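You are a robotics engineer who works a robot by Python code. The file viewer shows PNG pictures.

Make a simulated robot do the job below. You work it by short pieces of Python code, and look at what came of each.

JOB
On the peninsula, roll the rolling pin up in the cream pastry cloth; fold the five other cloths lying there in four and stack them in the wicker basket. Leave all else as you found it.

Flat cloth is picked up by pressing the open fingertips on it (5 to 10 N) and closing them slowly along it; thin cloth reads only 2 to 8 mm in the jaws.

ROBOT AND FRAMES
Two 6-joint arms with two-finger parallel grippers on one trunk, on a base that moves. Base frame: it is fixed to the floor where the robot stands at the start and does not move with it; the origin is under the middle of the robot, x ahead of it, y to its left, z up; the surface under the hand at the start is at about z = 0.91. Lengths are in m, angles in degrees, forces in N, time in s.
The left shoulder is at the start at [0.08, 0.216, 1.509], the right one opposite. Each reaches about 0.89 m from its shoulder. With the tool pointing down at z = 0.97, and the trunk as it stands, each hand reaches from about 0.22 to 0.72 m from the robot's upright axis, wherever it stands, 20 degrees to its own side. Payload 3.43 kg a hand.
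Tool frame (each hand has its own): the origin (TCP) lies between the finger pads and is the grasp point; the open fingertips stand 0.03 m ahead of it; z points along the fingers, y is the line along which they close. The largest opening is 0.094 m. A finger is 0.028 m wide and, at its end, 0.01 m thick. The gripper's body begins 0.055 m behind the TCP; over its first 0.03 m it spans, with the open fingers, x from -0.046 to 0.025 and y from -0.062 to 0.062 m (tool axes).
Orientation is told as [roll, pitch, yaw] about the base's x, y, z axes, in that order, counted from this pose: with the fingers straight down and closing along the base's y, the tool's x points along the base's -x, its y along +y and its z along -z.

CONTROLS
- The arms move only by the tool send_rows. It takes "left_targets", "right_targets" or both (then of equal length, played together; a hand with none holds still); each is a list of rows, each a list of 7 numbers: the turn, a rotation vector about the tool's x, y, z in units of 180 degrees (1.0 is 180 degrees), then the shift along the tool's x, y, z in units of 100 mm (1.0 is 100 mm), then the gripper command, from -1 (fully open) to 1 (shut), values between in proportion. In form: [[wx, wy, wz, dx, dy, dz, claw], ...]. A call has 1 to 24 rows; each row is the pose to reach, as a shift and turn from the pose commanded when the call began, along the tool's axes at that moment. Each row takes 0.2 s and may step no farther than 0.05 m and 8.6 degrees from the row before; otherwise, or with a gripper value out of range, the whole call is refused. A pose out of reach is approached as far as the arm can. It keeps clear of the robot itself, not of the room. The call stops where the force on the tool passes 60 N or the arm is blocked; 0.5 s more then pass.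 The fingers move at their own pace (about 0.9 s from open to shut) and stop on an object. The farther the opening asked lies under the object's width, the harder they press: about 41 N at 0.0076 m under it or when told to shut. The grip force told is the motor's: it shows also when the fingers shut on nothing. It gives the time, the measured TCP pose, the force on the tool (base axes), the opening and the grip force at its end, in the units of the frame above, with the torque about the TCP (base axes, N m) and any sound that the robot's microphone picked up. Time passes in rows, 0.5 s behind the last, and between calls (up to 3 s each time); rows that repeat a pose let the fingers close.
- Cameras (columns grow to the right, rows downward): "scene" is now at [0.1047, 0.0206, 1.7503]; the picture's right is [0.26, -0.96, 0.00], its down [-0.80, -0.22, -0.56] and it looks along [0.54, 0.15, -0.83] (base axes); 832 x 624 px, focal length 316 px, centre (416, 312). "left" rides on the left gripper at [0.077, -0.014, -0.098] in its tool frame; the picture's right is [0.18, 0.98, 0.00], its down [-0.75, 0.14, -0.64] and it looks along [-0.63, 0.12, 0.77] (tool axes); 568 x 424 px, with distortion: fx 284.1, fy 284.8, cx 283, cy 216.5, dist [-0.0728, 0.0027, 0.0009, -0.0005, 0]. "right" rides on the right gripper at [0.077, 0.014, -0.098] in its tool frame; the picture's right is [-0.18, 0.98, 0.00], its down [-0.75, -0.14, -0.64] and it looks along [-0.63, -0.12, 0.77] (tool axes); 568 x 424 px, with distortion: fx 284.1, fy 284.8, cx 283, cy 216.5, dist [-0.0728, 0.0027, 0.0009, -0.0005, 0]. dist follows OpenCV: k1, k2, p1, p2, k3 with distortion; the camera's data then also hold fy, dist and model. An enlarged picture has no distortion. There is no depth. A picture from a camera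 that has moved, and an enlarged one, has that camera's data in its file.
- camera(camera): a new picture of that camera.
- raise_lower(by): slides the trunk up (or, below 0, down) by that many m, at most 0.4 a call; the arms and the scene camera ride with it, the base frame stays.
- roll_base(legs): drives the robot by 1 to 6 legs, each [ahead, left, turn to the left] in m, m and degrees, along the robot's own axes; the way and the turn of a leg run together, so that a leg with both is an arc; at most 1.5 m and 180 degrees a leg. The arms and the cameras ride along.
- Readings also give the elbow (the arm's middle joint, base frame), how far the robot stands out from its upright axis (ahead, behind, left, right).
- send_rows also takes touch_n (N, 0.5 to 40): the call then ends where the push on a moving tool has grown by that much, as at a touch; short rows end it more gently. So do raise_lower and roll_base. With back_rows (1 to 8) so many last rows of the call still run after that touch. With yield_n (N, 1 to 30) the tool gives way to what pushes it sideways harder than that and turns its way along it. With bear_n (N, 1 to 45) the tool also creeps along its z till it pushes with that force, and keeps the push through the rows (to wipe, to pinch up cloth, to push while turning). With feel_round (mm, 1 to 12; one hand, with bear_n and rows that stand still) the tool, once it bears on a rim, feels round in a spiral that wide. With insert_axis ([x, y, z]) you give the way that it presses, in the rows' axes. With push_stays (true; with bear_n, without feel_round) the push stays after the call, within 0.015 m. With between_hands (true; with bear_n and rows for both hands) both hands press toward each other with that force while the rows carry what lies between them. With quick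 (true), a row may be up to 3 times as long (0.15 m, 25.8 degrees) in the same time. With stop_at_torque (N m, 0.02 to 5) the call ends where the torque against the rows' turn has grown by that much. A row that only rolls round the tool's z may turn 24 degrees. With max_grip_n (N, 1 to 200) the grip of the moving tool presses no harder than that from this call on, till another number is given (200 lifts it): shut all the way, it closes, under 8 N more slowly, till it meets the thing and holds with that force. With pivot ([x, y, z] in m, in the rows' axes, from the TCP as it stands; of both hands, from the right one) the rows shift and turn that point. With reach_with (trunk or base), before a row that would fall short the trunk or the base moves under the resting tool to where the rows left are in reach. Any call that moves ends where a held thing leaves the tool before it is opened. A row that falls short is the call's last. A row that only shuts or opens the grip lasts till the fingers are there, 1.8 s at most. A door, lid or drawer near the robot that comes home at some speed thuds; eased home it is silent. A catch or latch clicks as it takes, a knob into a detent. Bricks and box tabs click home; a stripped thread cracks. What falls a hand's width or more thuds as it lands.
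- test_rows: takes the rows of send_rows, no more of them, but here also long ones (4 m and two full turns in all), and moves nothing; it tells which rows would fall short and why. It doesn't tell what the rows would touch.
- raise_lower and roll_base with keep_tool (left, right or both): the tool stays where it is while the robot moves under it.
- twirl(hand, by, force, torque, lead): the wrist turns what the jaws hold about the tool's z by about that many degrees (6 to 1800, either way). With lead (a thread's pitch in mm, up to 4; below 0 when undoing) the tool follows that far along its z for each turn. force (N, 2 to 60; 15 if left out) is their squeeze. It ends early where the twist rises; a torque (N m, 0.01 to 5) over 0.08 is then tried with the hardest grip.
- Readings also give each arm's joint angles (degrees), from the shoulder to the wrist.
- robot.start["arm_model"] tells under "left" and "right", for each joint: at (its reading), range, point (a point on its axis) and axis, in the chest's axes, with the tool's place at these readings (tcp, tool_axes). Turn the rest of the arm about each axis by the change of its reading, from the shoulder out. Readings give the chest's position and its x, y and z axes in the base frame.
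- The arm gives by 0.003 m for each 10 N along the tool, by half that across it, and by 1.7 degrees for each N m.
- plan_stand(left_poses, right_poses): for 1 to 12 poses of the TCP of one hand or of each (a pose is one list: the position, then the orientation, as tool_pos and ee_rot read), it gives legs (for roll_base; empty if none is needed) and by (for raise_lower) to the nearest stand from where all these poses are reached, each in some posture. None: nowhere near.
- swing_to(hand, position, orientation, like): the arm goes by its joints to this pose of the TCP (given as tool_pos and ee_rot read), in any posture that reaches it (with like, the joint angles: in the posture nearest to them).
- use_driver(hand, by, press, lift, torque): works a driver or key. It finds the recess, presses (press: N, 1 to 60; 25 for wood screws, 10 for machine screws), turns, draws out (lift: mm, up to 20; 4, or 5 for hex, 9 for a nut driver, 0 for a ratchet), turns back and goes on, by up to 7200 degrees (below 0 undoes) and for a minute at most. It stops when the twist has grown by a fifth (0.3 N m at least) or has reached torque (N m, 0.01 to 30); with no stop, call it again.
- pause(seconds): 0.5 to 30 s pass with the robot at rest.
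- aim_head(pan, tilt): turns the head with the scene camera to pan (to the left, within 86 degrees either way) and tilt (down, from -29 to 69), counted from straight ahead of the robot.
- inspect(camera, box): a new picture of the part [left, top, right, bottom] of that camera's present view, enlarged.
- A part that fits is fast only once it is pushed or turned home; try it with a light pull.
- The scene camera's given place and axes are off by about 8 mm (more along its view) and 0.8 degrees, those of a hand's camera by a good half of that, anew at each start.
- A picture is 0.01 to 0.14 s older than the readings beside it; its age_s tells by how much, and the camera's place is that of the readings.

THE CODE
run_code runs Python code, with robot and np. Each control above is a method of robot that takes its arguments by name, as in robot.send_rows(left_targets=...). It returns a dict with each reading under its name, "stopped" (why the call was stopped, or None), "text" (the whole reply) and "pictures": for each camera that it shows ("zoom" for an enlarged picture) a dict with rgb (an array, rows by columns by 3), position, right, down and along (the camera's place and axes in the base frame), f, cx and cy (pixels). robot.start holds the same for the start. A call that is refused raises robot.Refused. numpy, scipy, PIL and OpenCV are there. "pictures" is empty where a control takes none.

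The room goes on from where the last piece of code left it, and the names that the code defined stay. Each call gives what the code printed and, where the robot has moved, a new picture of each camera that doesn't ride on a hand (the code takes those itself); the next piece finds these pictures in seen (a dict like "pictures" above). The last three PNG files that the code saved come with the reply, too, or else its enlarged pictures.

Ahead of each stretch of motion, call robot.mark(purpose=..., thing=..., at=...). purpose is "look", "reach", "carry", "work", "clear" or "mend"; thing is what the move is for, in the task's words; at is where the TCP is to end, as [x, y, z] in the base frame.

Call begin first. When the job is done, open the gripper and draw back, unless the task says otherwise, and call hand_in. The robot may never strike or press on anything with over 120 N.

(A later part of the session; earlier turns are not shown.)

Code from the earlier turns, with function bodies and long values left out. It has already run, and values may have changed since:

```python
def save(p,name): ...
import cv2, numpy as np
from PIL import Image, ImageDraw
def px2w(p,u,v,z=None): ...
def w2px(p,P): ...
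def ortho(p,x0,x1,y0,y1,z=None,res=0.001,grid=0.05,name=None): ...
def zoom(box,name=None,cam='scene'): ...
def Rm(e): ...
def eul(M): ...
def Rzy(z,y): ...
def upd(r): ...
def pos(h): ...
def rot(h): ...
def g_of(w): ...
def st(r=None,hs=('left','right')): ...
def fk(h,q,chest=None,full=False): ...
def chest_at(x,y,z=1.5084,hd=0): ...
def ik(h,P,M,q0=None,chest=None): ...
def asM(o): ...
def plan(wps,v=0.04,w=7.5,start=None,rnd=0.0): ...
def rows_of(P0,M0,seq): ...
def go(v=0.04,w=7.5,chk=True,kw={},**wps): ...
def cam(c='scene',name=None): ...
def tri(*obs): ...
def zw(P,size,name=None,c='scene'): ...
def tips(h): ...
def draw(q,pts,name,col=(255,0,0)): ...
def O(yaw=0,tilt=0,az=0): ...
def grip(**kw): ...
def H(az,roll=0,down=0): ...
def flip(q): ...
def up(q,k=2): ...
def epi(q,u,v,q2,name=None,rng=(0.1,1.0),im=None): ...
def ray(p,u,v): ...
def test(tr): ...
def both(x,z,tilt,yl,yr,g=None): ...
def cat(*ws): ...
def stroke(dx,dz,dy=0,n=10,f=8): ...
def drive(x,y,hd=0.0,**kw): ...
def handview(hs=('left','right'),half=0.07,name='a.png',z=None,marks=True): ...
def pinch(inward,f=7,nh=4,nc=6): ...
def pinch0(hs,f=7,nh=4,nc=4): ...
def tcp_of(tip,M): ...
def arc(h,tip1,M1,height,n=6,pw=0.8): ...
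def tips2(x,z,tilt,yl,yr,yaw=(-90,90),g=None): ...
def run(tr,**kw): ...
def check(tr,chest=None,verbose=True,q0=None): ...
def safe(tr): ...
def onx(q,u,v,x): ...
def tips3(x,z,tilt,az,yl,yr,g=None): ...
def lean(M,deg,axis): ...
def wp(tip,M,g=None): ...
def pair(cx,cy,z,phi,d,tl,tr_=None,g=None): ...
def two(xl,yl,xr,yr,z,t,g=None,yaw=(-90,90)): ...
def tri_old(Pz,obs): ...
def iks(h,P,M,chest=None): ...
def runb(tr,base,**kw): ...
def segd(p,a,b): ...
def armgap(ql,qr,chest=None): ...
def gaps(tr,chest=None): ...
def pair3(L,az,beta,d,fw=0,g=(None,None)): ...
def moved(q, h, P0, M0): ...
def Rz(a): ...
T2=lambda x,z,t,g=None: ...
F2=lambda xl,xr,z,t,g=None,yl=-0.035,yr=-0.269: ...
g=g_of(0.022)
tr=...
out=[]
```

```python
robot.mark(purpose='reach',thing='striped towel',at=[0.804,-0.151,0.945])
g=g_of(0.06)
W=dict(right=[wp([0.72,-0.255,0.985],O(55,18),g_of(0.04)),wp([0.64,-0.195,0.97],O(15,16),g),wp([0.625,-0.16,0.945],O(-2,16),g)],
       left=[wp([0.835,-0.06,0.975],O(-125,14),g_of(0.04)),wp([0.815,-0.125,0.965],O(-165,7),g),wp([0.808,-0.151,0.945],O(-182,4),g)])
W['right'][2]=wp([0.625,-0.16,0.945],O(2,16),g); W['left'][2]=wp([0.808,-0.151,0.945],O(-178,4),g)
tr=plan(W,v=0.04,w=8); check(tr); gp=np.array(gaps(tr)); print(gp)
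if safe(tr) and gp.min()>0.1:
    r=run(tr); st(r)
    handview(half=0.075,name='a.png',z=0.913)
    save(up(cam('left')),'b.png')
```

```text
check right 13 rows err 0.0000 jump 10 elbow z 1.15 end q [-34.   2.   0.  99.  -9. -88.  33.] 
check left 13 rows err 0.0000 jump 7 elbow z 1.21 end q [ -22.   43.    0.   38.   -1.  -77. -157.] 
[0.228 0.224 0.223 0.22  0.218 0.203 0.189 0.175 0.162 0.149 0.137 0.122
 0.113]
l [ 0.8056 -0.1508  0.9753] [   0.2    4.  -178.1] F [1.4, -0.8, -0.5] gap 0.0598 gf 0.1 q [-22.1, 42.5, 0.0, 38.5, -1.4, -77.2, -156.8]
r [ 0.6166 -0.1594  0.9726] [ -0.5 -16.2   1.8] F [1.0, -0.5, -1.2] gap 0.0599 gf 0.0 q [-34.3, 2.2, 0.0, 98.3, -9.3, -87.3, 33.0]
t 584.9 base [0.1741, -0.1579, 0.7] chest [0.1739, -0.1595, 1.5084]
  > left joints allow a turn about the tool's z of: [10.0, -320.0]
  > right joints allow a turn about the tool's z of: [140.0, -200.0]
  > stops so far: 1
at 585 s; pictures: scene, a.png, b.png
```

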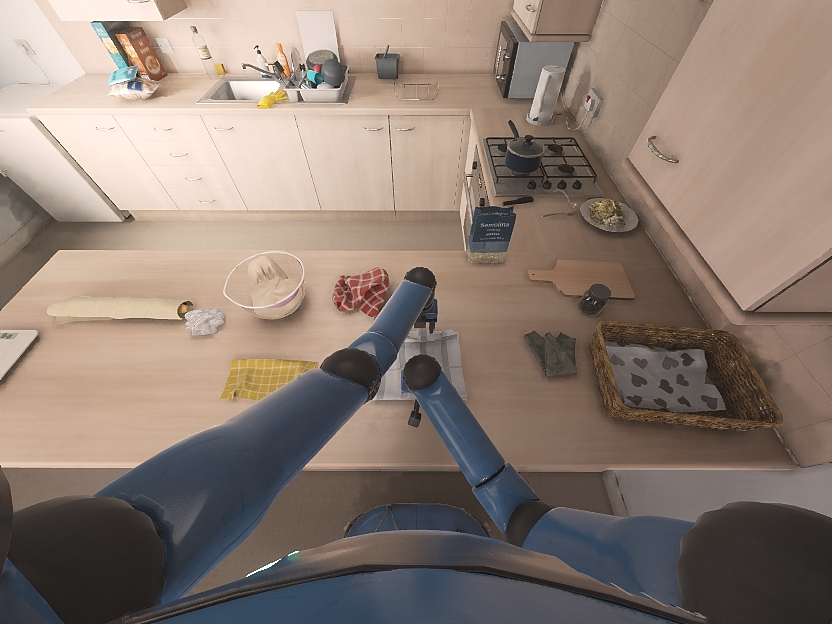

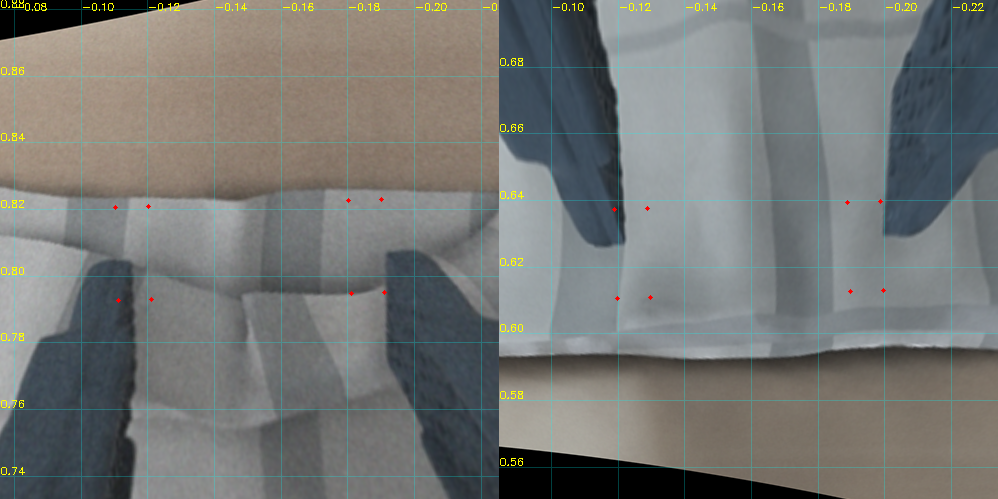

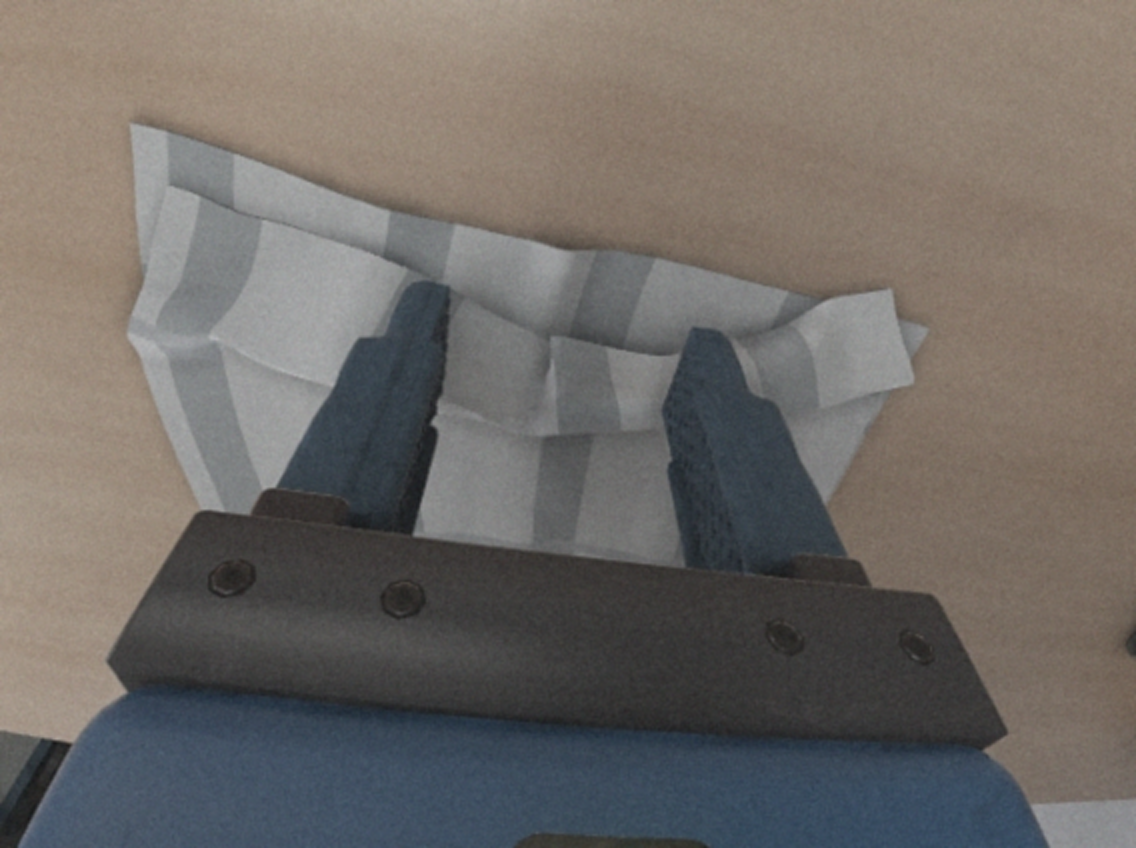

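```python
W=dict(left=[wp([0.805,-0.146,0.9145],O(-178,4),g)],right=[wp([0.622,-0.154,0.9185],O(2,16),g)])
tr=plan(W,v=0.016); print(gaps(tr))
if safe(tr):
    r=run(tr); st(r)
    if not r['stopped']:
        robot.mark(purpose='work',thing='striped towel',at=[0.803,-0.146,0.944])
        r=pinch0(['left','right'],f=7.5,nh=4,nc=5); st(r)
        a=up(cam('left'))['rgb']; b=up(cam('right'))['rgb']; Image.fromarray(np.vstack([a[:560],b[:560]])).save('a.png')
        z2=up(zoom([225,80,345,170+20],None,'left')); save(z2,'b.png')
```

```text
[np.float64(0.12), np.float64(0.129)]
l [ 0.8031 -0.1464  0.9447] [   0.3    4.  -177.9] F [1.4, 1.2, 0.7] gap 0.0598 gf 0.0 q [-21.7, 45.6, 0.0, 26.6, -1.4, -68.4, -156.7]
r [ 0.614  -0.154   0.9474] [ -0.4 -16.2   1.9] F [1.5, -0.3, -0.2] gap 0.0599 gf 0.0 q [-35.2, 2.3, 0.0, 93.8, -9.5, -82.9, 34.4]
t 585.7 base [0.1741, -0.1579, 0.7] chest [0.1738, -0.1592, 1.5085]
  > left joints allow a turn about the tool's z of: [10.0, -330.0]
  > right joints allow a turn about the tool's z of: [130.0, -200.0]
  > stops so far: 1
l [ 0.8036 -0.1471  0.9427] [   0.     4.1 -177.7] F [1.5, 0.0, 7.4] gap 0.0038 gf 40.9 q [-21.8, 48.9, 0.0, 19.3, -1.7, -64.6, -156.2]
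r [ 0.6161 -0.1534  0.9445] [ -0.3 -16.2   2.3] F [0.9, 1.0, 8.0] gap 0.0047 gf 10.9 q [-34.8, 2.8, 0.0, 92.5, -9.1, -82.0, 33.7]
t 593.9 base [0.174, -0.1579, 0.7] chest [0.1711, -0.1592, 1.5085]
  > left_mean force: [1.21, 0.07, 7.2]
  > right_mean force: [1.0, 1.12, 7.36]
  > left joints allow a turn about the tool's z of: [10.0, -320.0]
  > right joints allow a turn about the tool's z of: [130.0, -200.0]
  > stops so far: 1
at 594 s; pictures: scene, a.png, b.png
```

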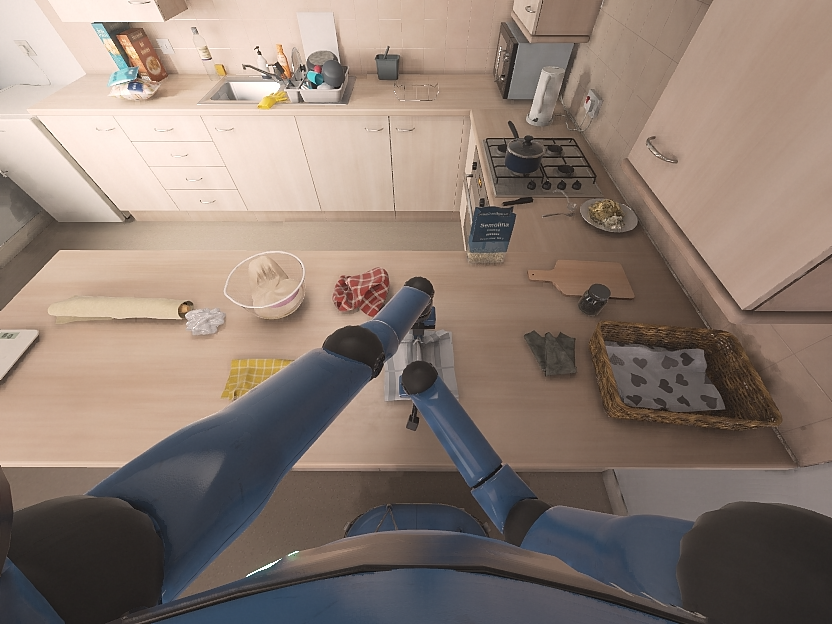

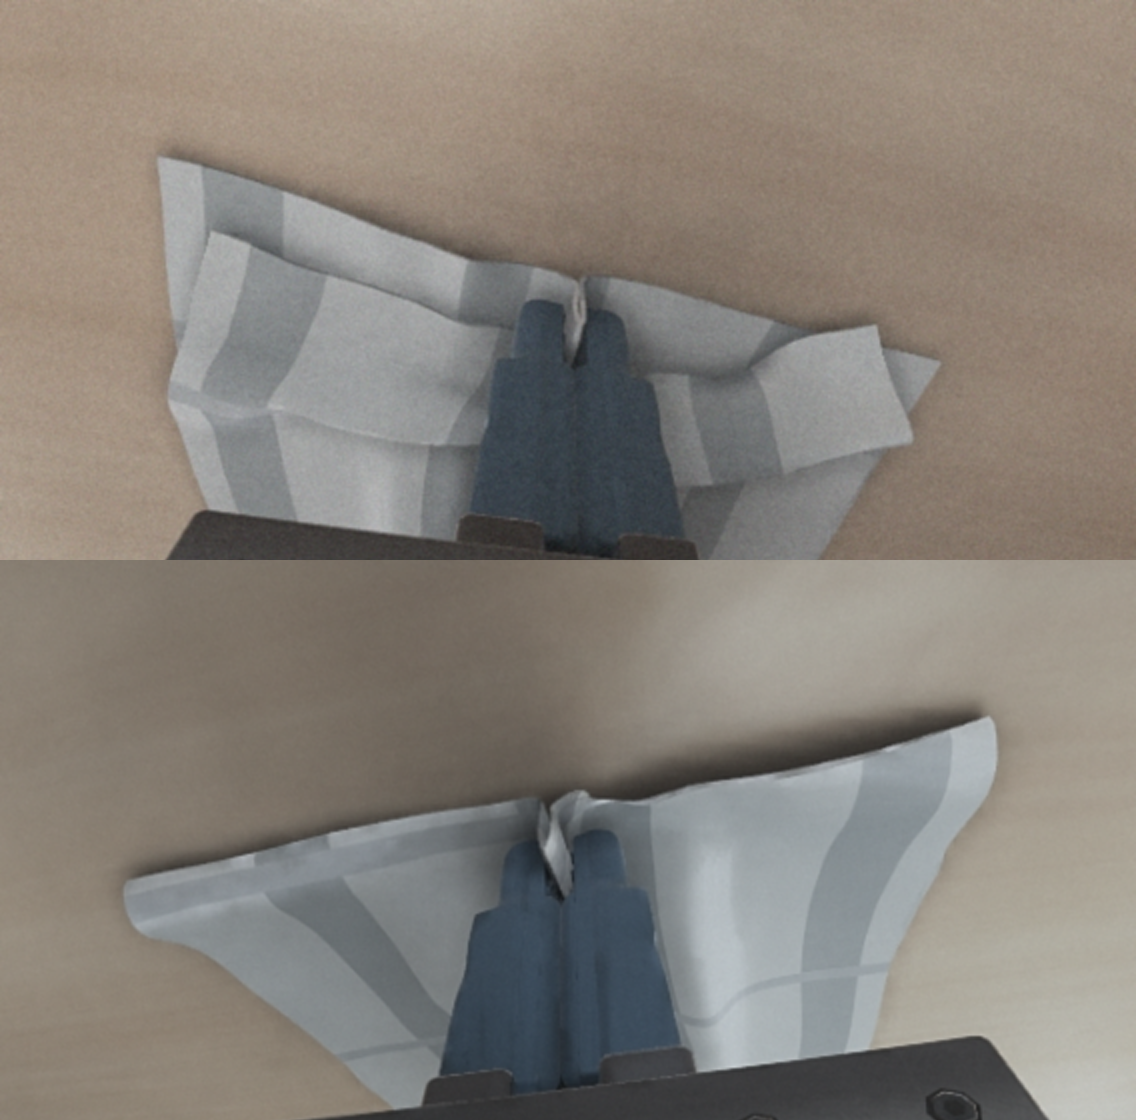

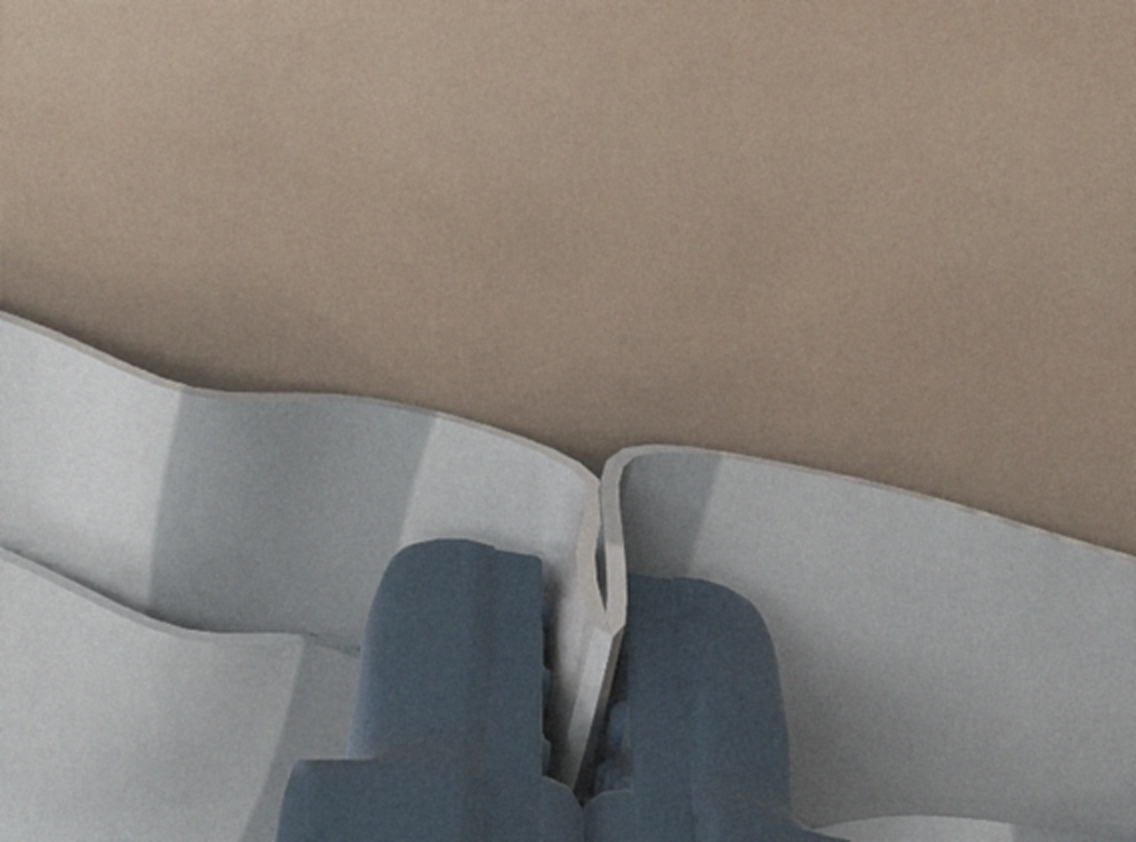

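```python
r=grip(right=1.0,kw=dict(max_grip_n=38)); st(r,['right'])
z2=up(zoom([220,80,340,170+20],None,'right')); save(z2,'b.png')
```

```text
r [ 0.6161 -0.1534  0.9444] [ -0.3 -16.2   2.3] F [0.8, 1.1, 8.0] gap 0.0047 gf 11.0 q [-34.8, 2.8, 0.0, 92.5, -9.1, -82.0, 33.7]
t 594.2 base [0.174, -0.1579, 0.7] chest [0.1711, -0.1592, 1.5085]
  > left_mean force: [1.65, 0.0, 7.53]
  > right_mean force: [0.84, 1.06, 7.97]
  > right joints allow a turn about the tool's z of: [130.0, -200.0]
  > stops so far: 1
at 594 s; pictures: scene, b.png
```

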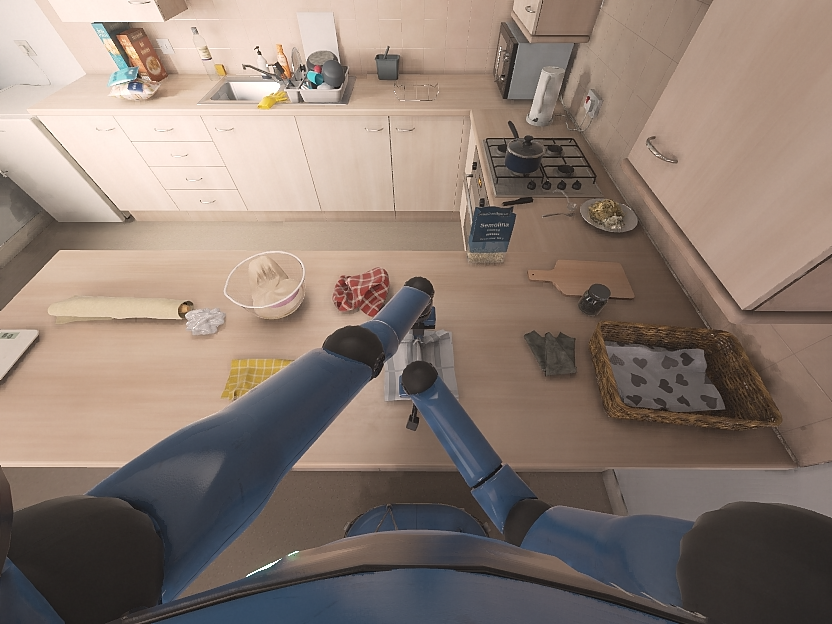

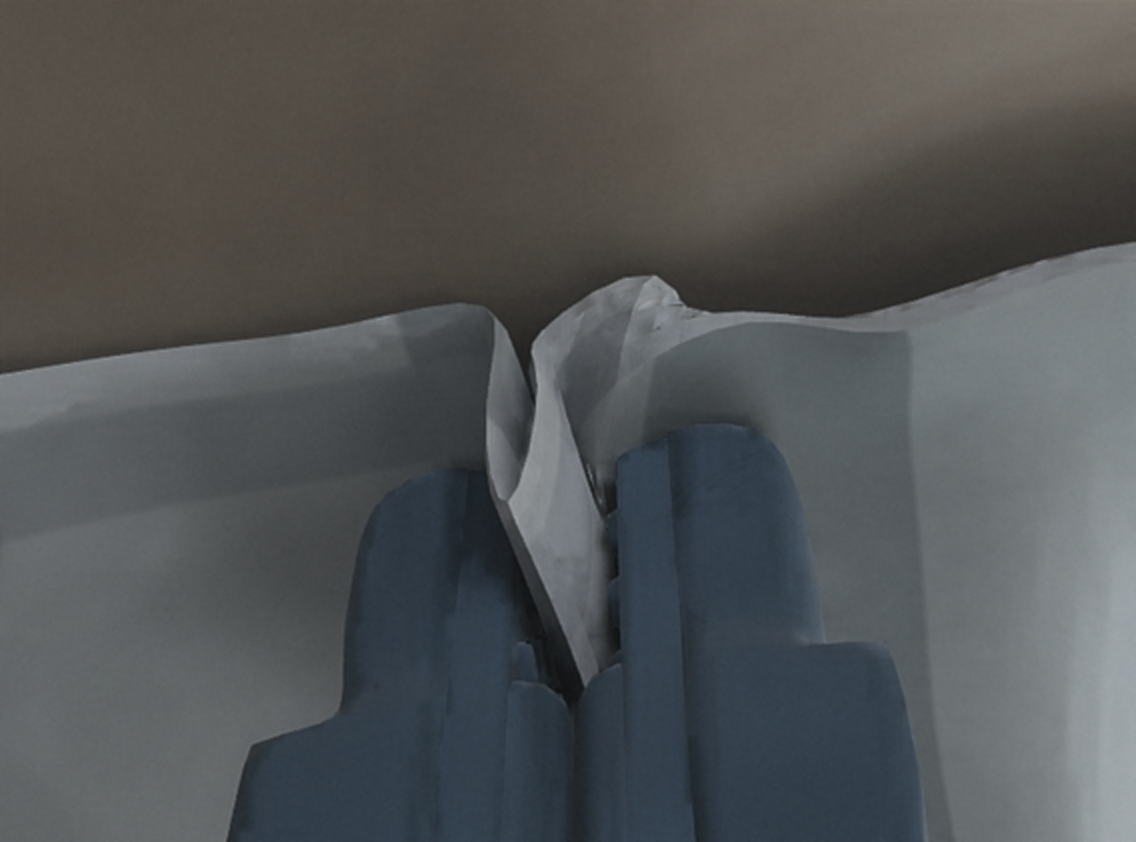

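```python
d=0.179
robot.mark(purpose='work',thing='striped towel',at=[0.75,-0.11,1.07])
tr=plan(cat(pair(0.709,-0.15,0.96,8,d,4,18),pair(0.692,-0.15,1.005,17,d,10,21),pair(0.68,-0.152,1.045,30,d,19,26)),v=0.028,w=6)
check(tr); gp=np.array(gaps(tr)); print(gp)
if safe(tr) and gp.min()>0.1:
    r=run(tr); st(r)
    a=up(cam('left'))['rgb']; b=up(cam('right'))['rgb']; Image.fromarray(np.vstack([a[:600],b[:600]])).save('a.png')
    z1=zw([0.68,-0.15,1.0],0.3,'b.png')
```

```text
check left 7 rows err 0.0000 jump 19 elbow z 1.18 end q [ -22.   20.    0.   93.   -7.  -95. -131.] 
check right 7 rows err 0.0000 jump 6 elbow z 1.14 end q [-35.  -6.   0. 123. -15. -95.   2.] 
[0.118 0.113 0.115 0.122 0.129 0.135 0.143]
l [ 0.7471 -0.1059  1.069 ] [   9.9   16.4 -148.9] F [1.3, -0.3, -0.2] gap 0.0038 gf 41.3 q [-21.8, 18.9, 0.0, 93.3, -6.5, -94.1, -131.1]
r [ 0.5897 -0.1967  1.067 ] [-13.9 -22.2  32.8] F [-0.8, -0.8, -2.8] gap 0.0041 gf 10.4 q [-35.2, -5.9, 0.0, 122.2, -15.2, -94.7, 2.0]
t 596.3 base [0.174, -0.1579, 0.7] chest [0.1736, -0.1595, 1.5084]
  > left joints allow a turn about the tool's z of: [40.0, -300.0]
  > right joints allow a turn about the tool's z of: [170.0, -170.0]
  > stops so far: 1
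at 598 s; pictures: scene, a.png, b.png
```

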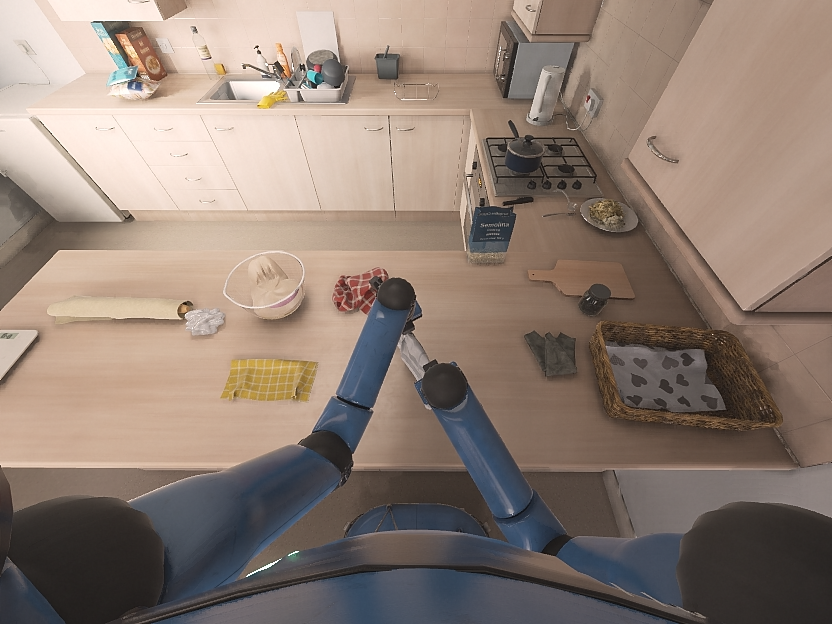

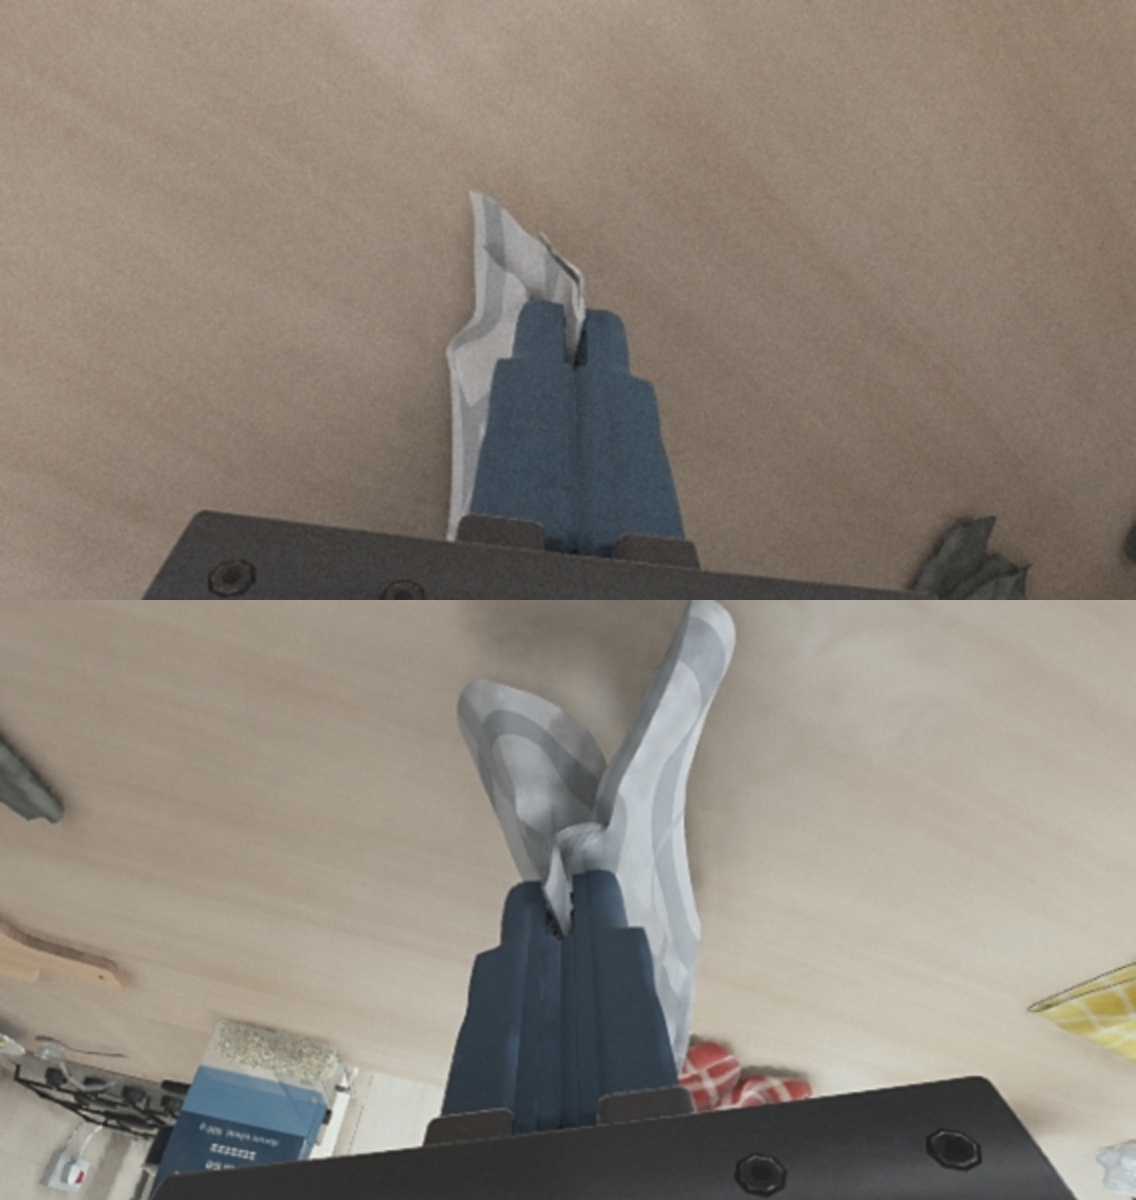

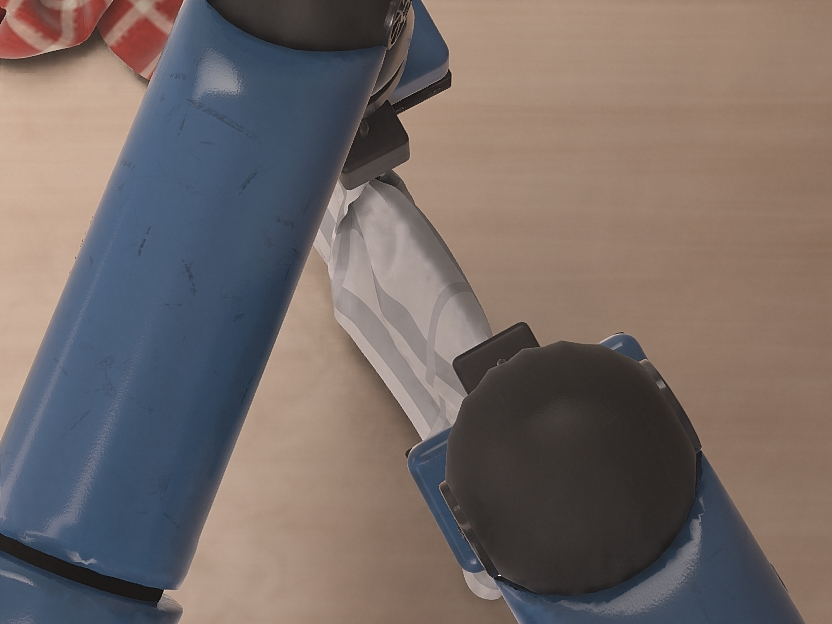

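```python
robot.mark(purpose='carry',thing='striped towel',at=[0.56,-0.92,1.18])
tr=plan(cat(pair(0.665,-0.20,1.11,58,d,44,48),pair(0.645,-0.255,1.165,86,d,66,66)),v=0.03,w=7)
check(tr); gp=np.array(gaps(tr)); print(gp.min())
if safe(tr) and gp.min()>0.1:
    r=run(tr); st(r)
    a=up(cam('left'))['rgb']; b=up(cam('right'))['rgb']; Image.fromarray(np.vstack([a[:600],b[:600]])).save('a.png')
    z1=zw([0.64,-0.255,1.1],0.3,'b.png')
```

```text
check left 12 rows err 0.0000 jump 9 elbow z 1.14 end q [-51.  -7.   0. 125. -48. -71. -48.] 
check right 12 rows err 0.0000 jump 9 elbow z 1.14 end q [ -9. -28.   0. 141. -12. -48. -74.] 
0.15
l [ 0.624  -0.1663  1.1774] [ 66.1   3.6 -91.4] F [2.3, -0.6, 1.1] gap 0.0034 gf 40.9 q [-51.2, -6.7, 0.0, 124.6, -48.1, -70.9, -48.0]
r [ 0.6109 -0.3435  1.1765] [-65.7  -3.4  88.3] F [-1.0, -1.4, -2.0] gap 0.004 gf 9.4 q [-9.4, -27.9, 0.0, 140.9, -13.0, -48.4, -73.2]
t 601.1 base [0.174, -0.1579, 0.7] chest [0.173, -0.1594, 1.5084]
  > left joints allow a turn about the tool's z of: [120.0, -220.0]
  > right joints allow a turn about the tool's z of: [240.0, -100.0]
  > stops so far: 1
at 602 s; pictures: scene, a.png, b.png
```

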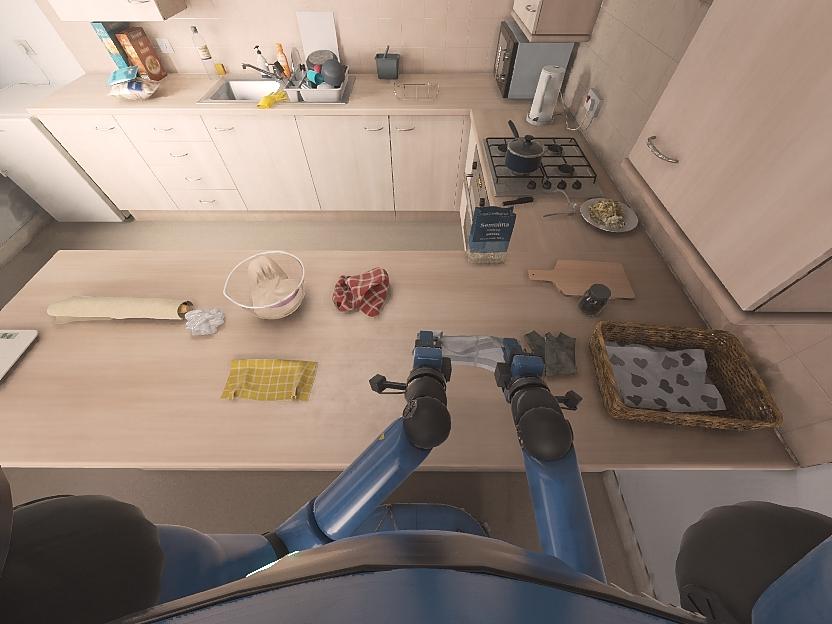

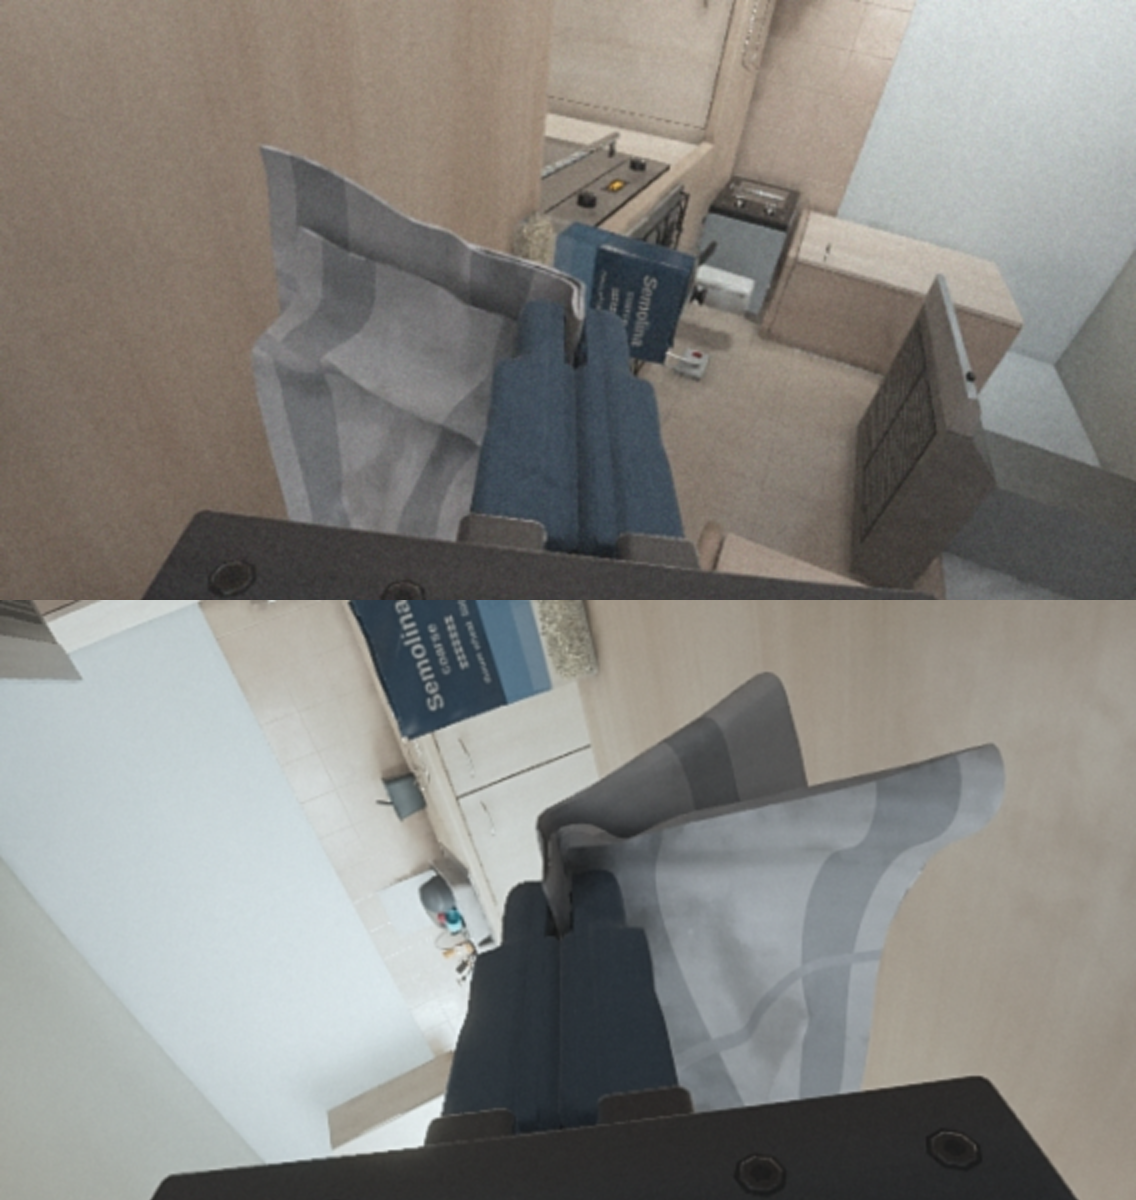

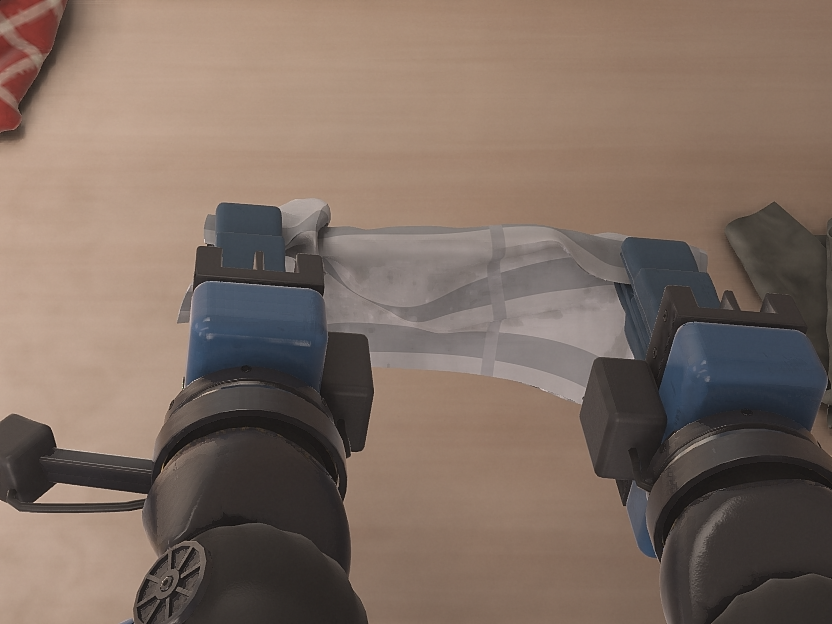

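```python
r=drive(0.118,-0.735); st(r)
z1=zw([0.67,-0.84,0.98],0.4,'a.png')
```

```text
l [ 0.5675 -0.7584  1.1768] [ 66.1   3.6 -93.2] F [1.5, -2.3, 1.2] gap 0.0034 gf 41.1 q [-51.1, -6.7, 0.0, 124.6, -48.1, -70.8, -48.0]
r [ 0.549  -0.9356  1.1765] [-65.7  -3.4  86.5] F [0.6, -3.6, -0.9] gap 0.004 gf 9.0 q [-9.4, -27.9, 0.0, 140.9, -13.0, -48.4, -73.1]
t 606.1 base [0.1194, -0.7376, -0.8] chest [0.1169, -0.7381, 1.5084]
  > stops so far: 1
at 606 s; pictures: scene, a.png
```

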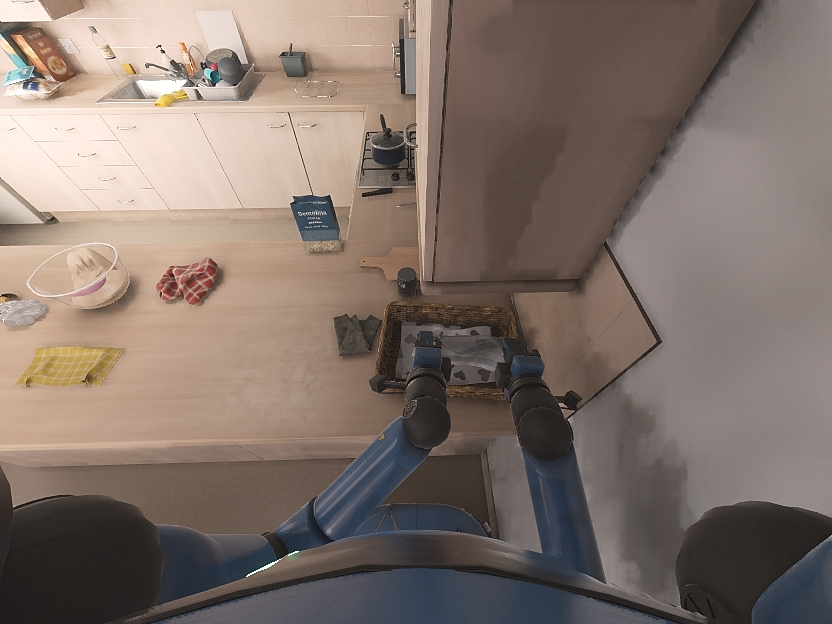

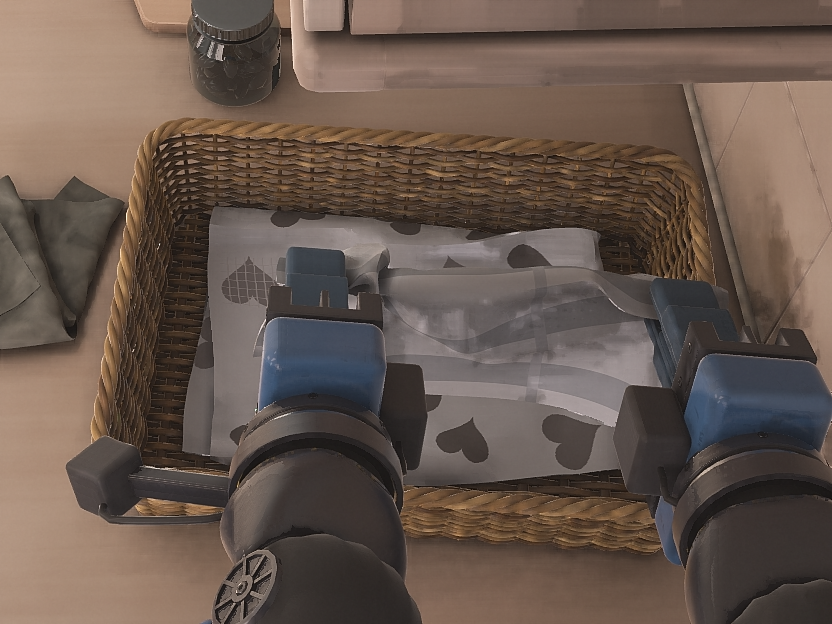

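```python
yc=-0.832
robot.mark(purpose='carry',thing='striped towel',at=[0.708,-0.921,0.974])
tr=plan(cat(pair(0.597,-0.838,1.11,86,d,55),pair(0.615,yc,1.045,86,d,43),pair(0.662,yc,0.998,86,d,33),pair(0.703,yc,0.964,86,d,23),pair(0.724,yc,0.946,86,d,17)),v=0.018)
check(tr); gp=np.array(gaps(tr)); print(gp.min())
if safe(tr) and gp.min()>0.1:
    r=run(tr); st(r)
    a=up(cam('left'))['rgb']; b=up(cam('right'))['rgb']; Image.fromarray(np.vstack([a[:600],b[:600]])).save('a.png')
    z1=zw([0.67,-0.84,0.96],0.34,'b.png')
```

```text
check left 17 rows err 0.0000 jump 7 elbow z 1.14 end q [-25.  26.   0.  65.  -7. -76. -68.] 
check right 17 rows err 0.0000 jump 6 elbow z 1.14 end q [ -5.  16.   0.  80.  -1. -80. -82.] 
0.177
l [ 0.7206 -0.7434  0.9751] [ 17.1   1.3 -93.9] F [2.5, -0.6, -0.1] gap 0.0034 gf 40.3 q [-24.7, 26.1, 0.0, 65.5, -7.6, -76.2, -67.9]
r [ 0.7083 -0.9225  0.9751] [-16.9  -1.4  86. ] F [0.6, 0.5, 0.0] gap 0.004 gf 8.6 q [-4.8, 16.1, 0.0, 80.6, -1.1, -79.8, -81.6]
t 610.3 base [0.1194, -0.7377, -0.8] chest [0.1161, -0.7395, 1.5084]
  > left joints allow a turn about the tool's z of: [100.0, -240.0]
  > right joints allow a turn about the tool's z of: [250.0, -90.0]
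  > stops so far: 1
at 610 s; pictures: scene, a.png, b.png
```

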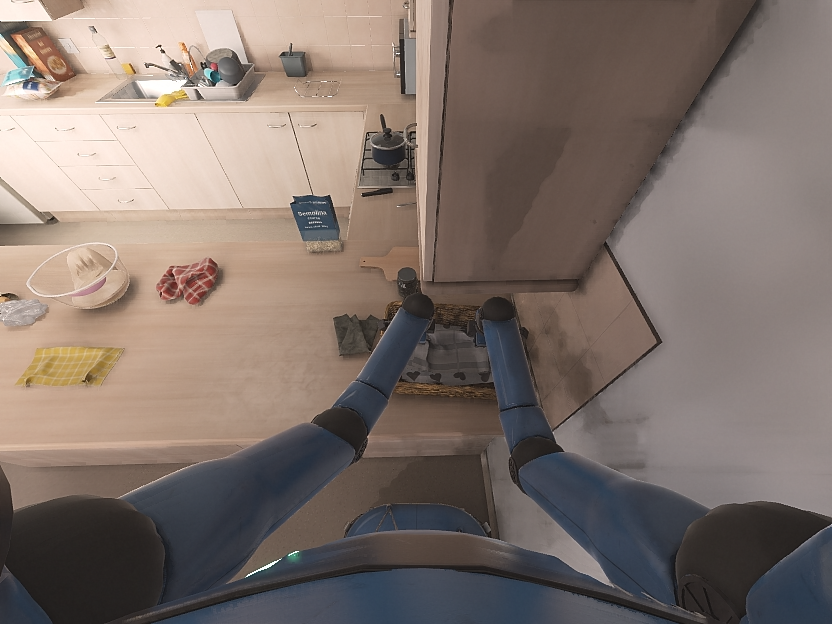

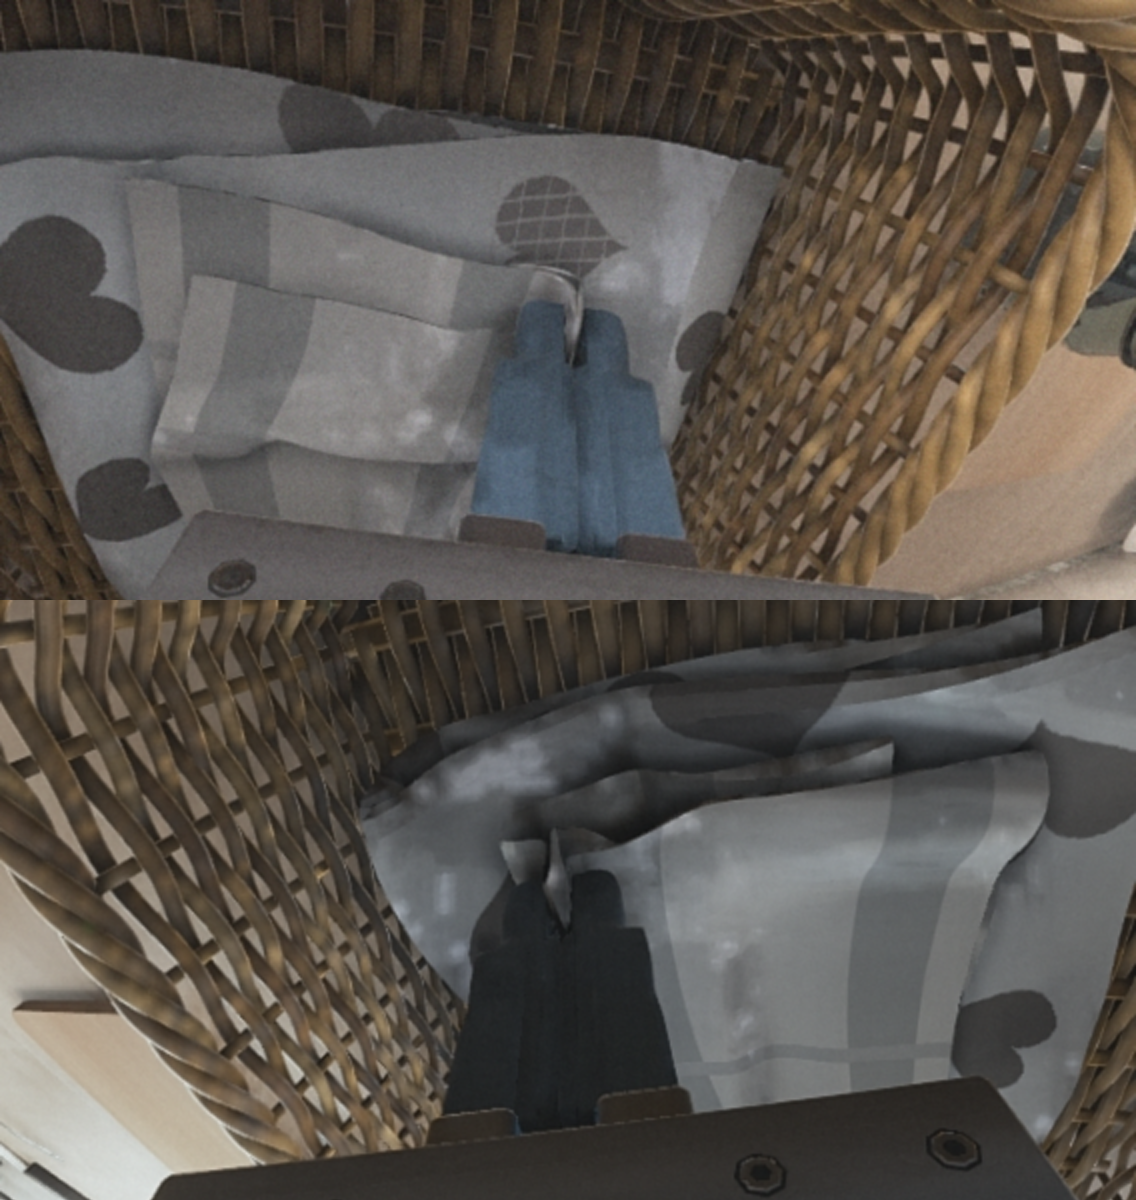

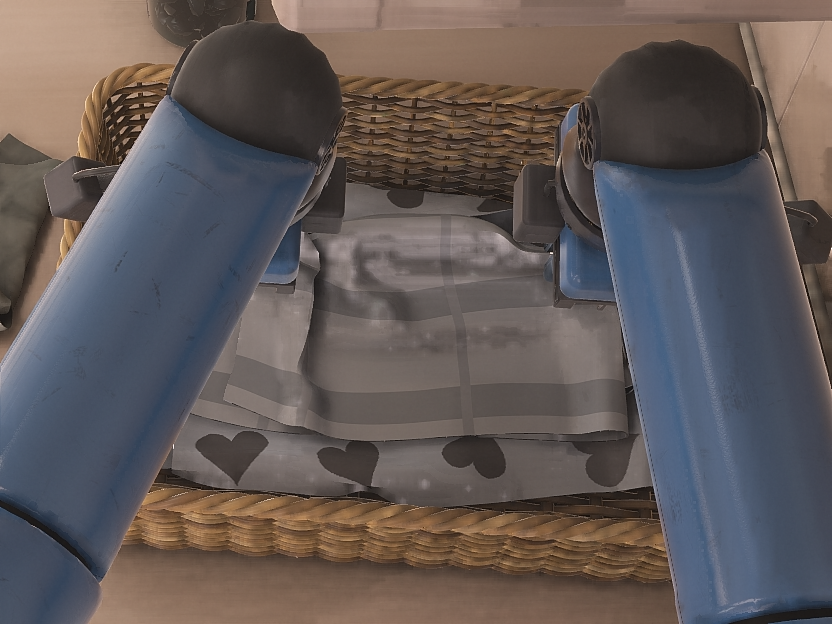

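```python
robot.mark(purpose='clear',thing='striped towel',at=[0.56,-0.92,1.10])
g=g_of(0.017)
tr=plan(cat(pair(0.727,yc,0.948,86,d,18,g=g),pair(0.730,yc,0.951,86,d,20,g=g),pair(0.748,yc,0.956,86,d,27,g=g),pair(0.755,yc,0.992,86,d,39,g=g),pair(0.67,yc+0.01,1.055,88,d+0.03,48,g=g_of(0.03)),pair(0.60,yc+0.06,1.08,90,0.30,42,g=g_of(0.04))),v=[0.004,0.003,0.01,0.025,0.04,0.04])
check(tr)
if safe(tr):
    r=run(tr,max_grip_n=200); st(r)
    z1=zw([0.67,-0.84,0.94],0.34,'a.png'); ortho(z1,0.52,0.84,-1.05,-0.63,z=0.935,res=0.0006,name='b.png')
```

```text
check left 14 rows err 0.0000 jump 11 elbow z 1.14 end q [-21. -12.   0. 128. -15. -77. -70.] 
check right 14 rows err 0.0000 jump 9 elbow z 1.14 end q [ -8. -14.   0. 130.  -5. -75. -83.] 
l [ 0.5802 -0.6223  1.1022] [ 41.9  -0.3 -89.8] F [2.1, -0.7, 1.9] gap 0.0407 gf 0.1 q [-21.0, -11.7, 0.0, 128.2, -14.6, -77.1, -69.8]
r [ 0.58   -0.9215  1.1016] [-42.1   0.1  90.1] F [2.4, 0.3, -4.1] gap 0.0409 gf 0.1 q [-8.6, -13.7, 0.0, 129.8, -5.5, -74.4, -82.7]
t 614.4 base [0.1193, -0.7377, -0.8] chest [0.1161, -0.7394, 1.5084]
  > left joints allow a turn about the tool's z of: [100.0, -240.0]
  > right joints allow a turn about the tool's z of: [250.0, -90.0]
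  > stops so far: 1
at 614 s; pictures: scene, a.png, b.png
```

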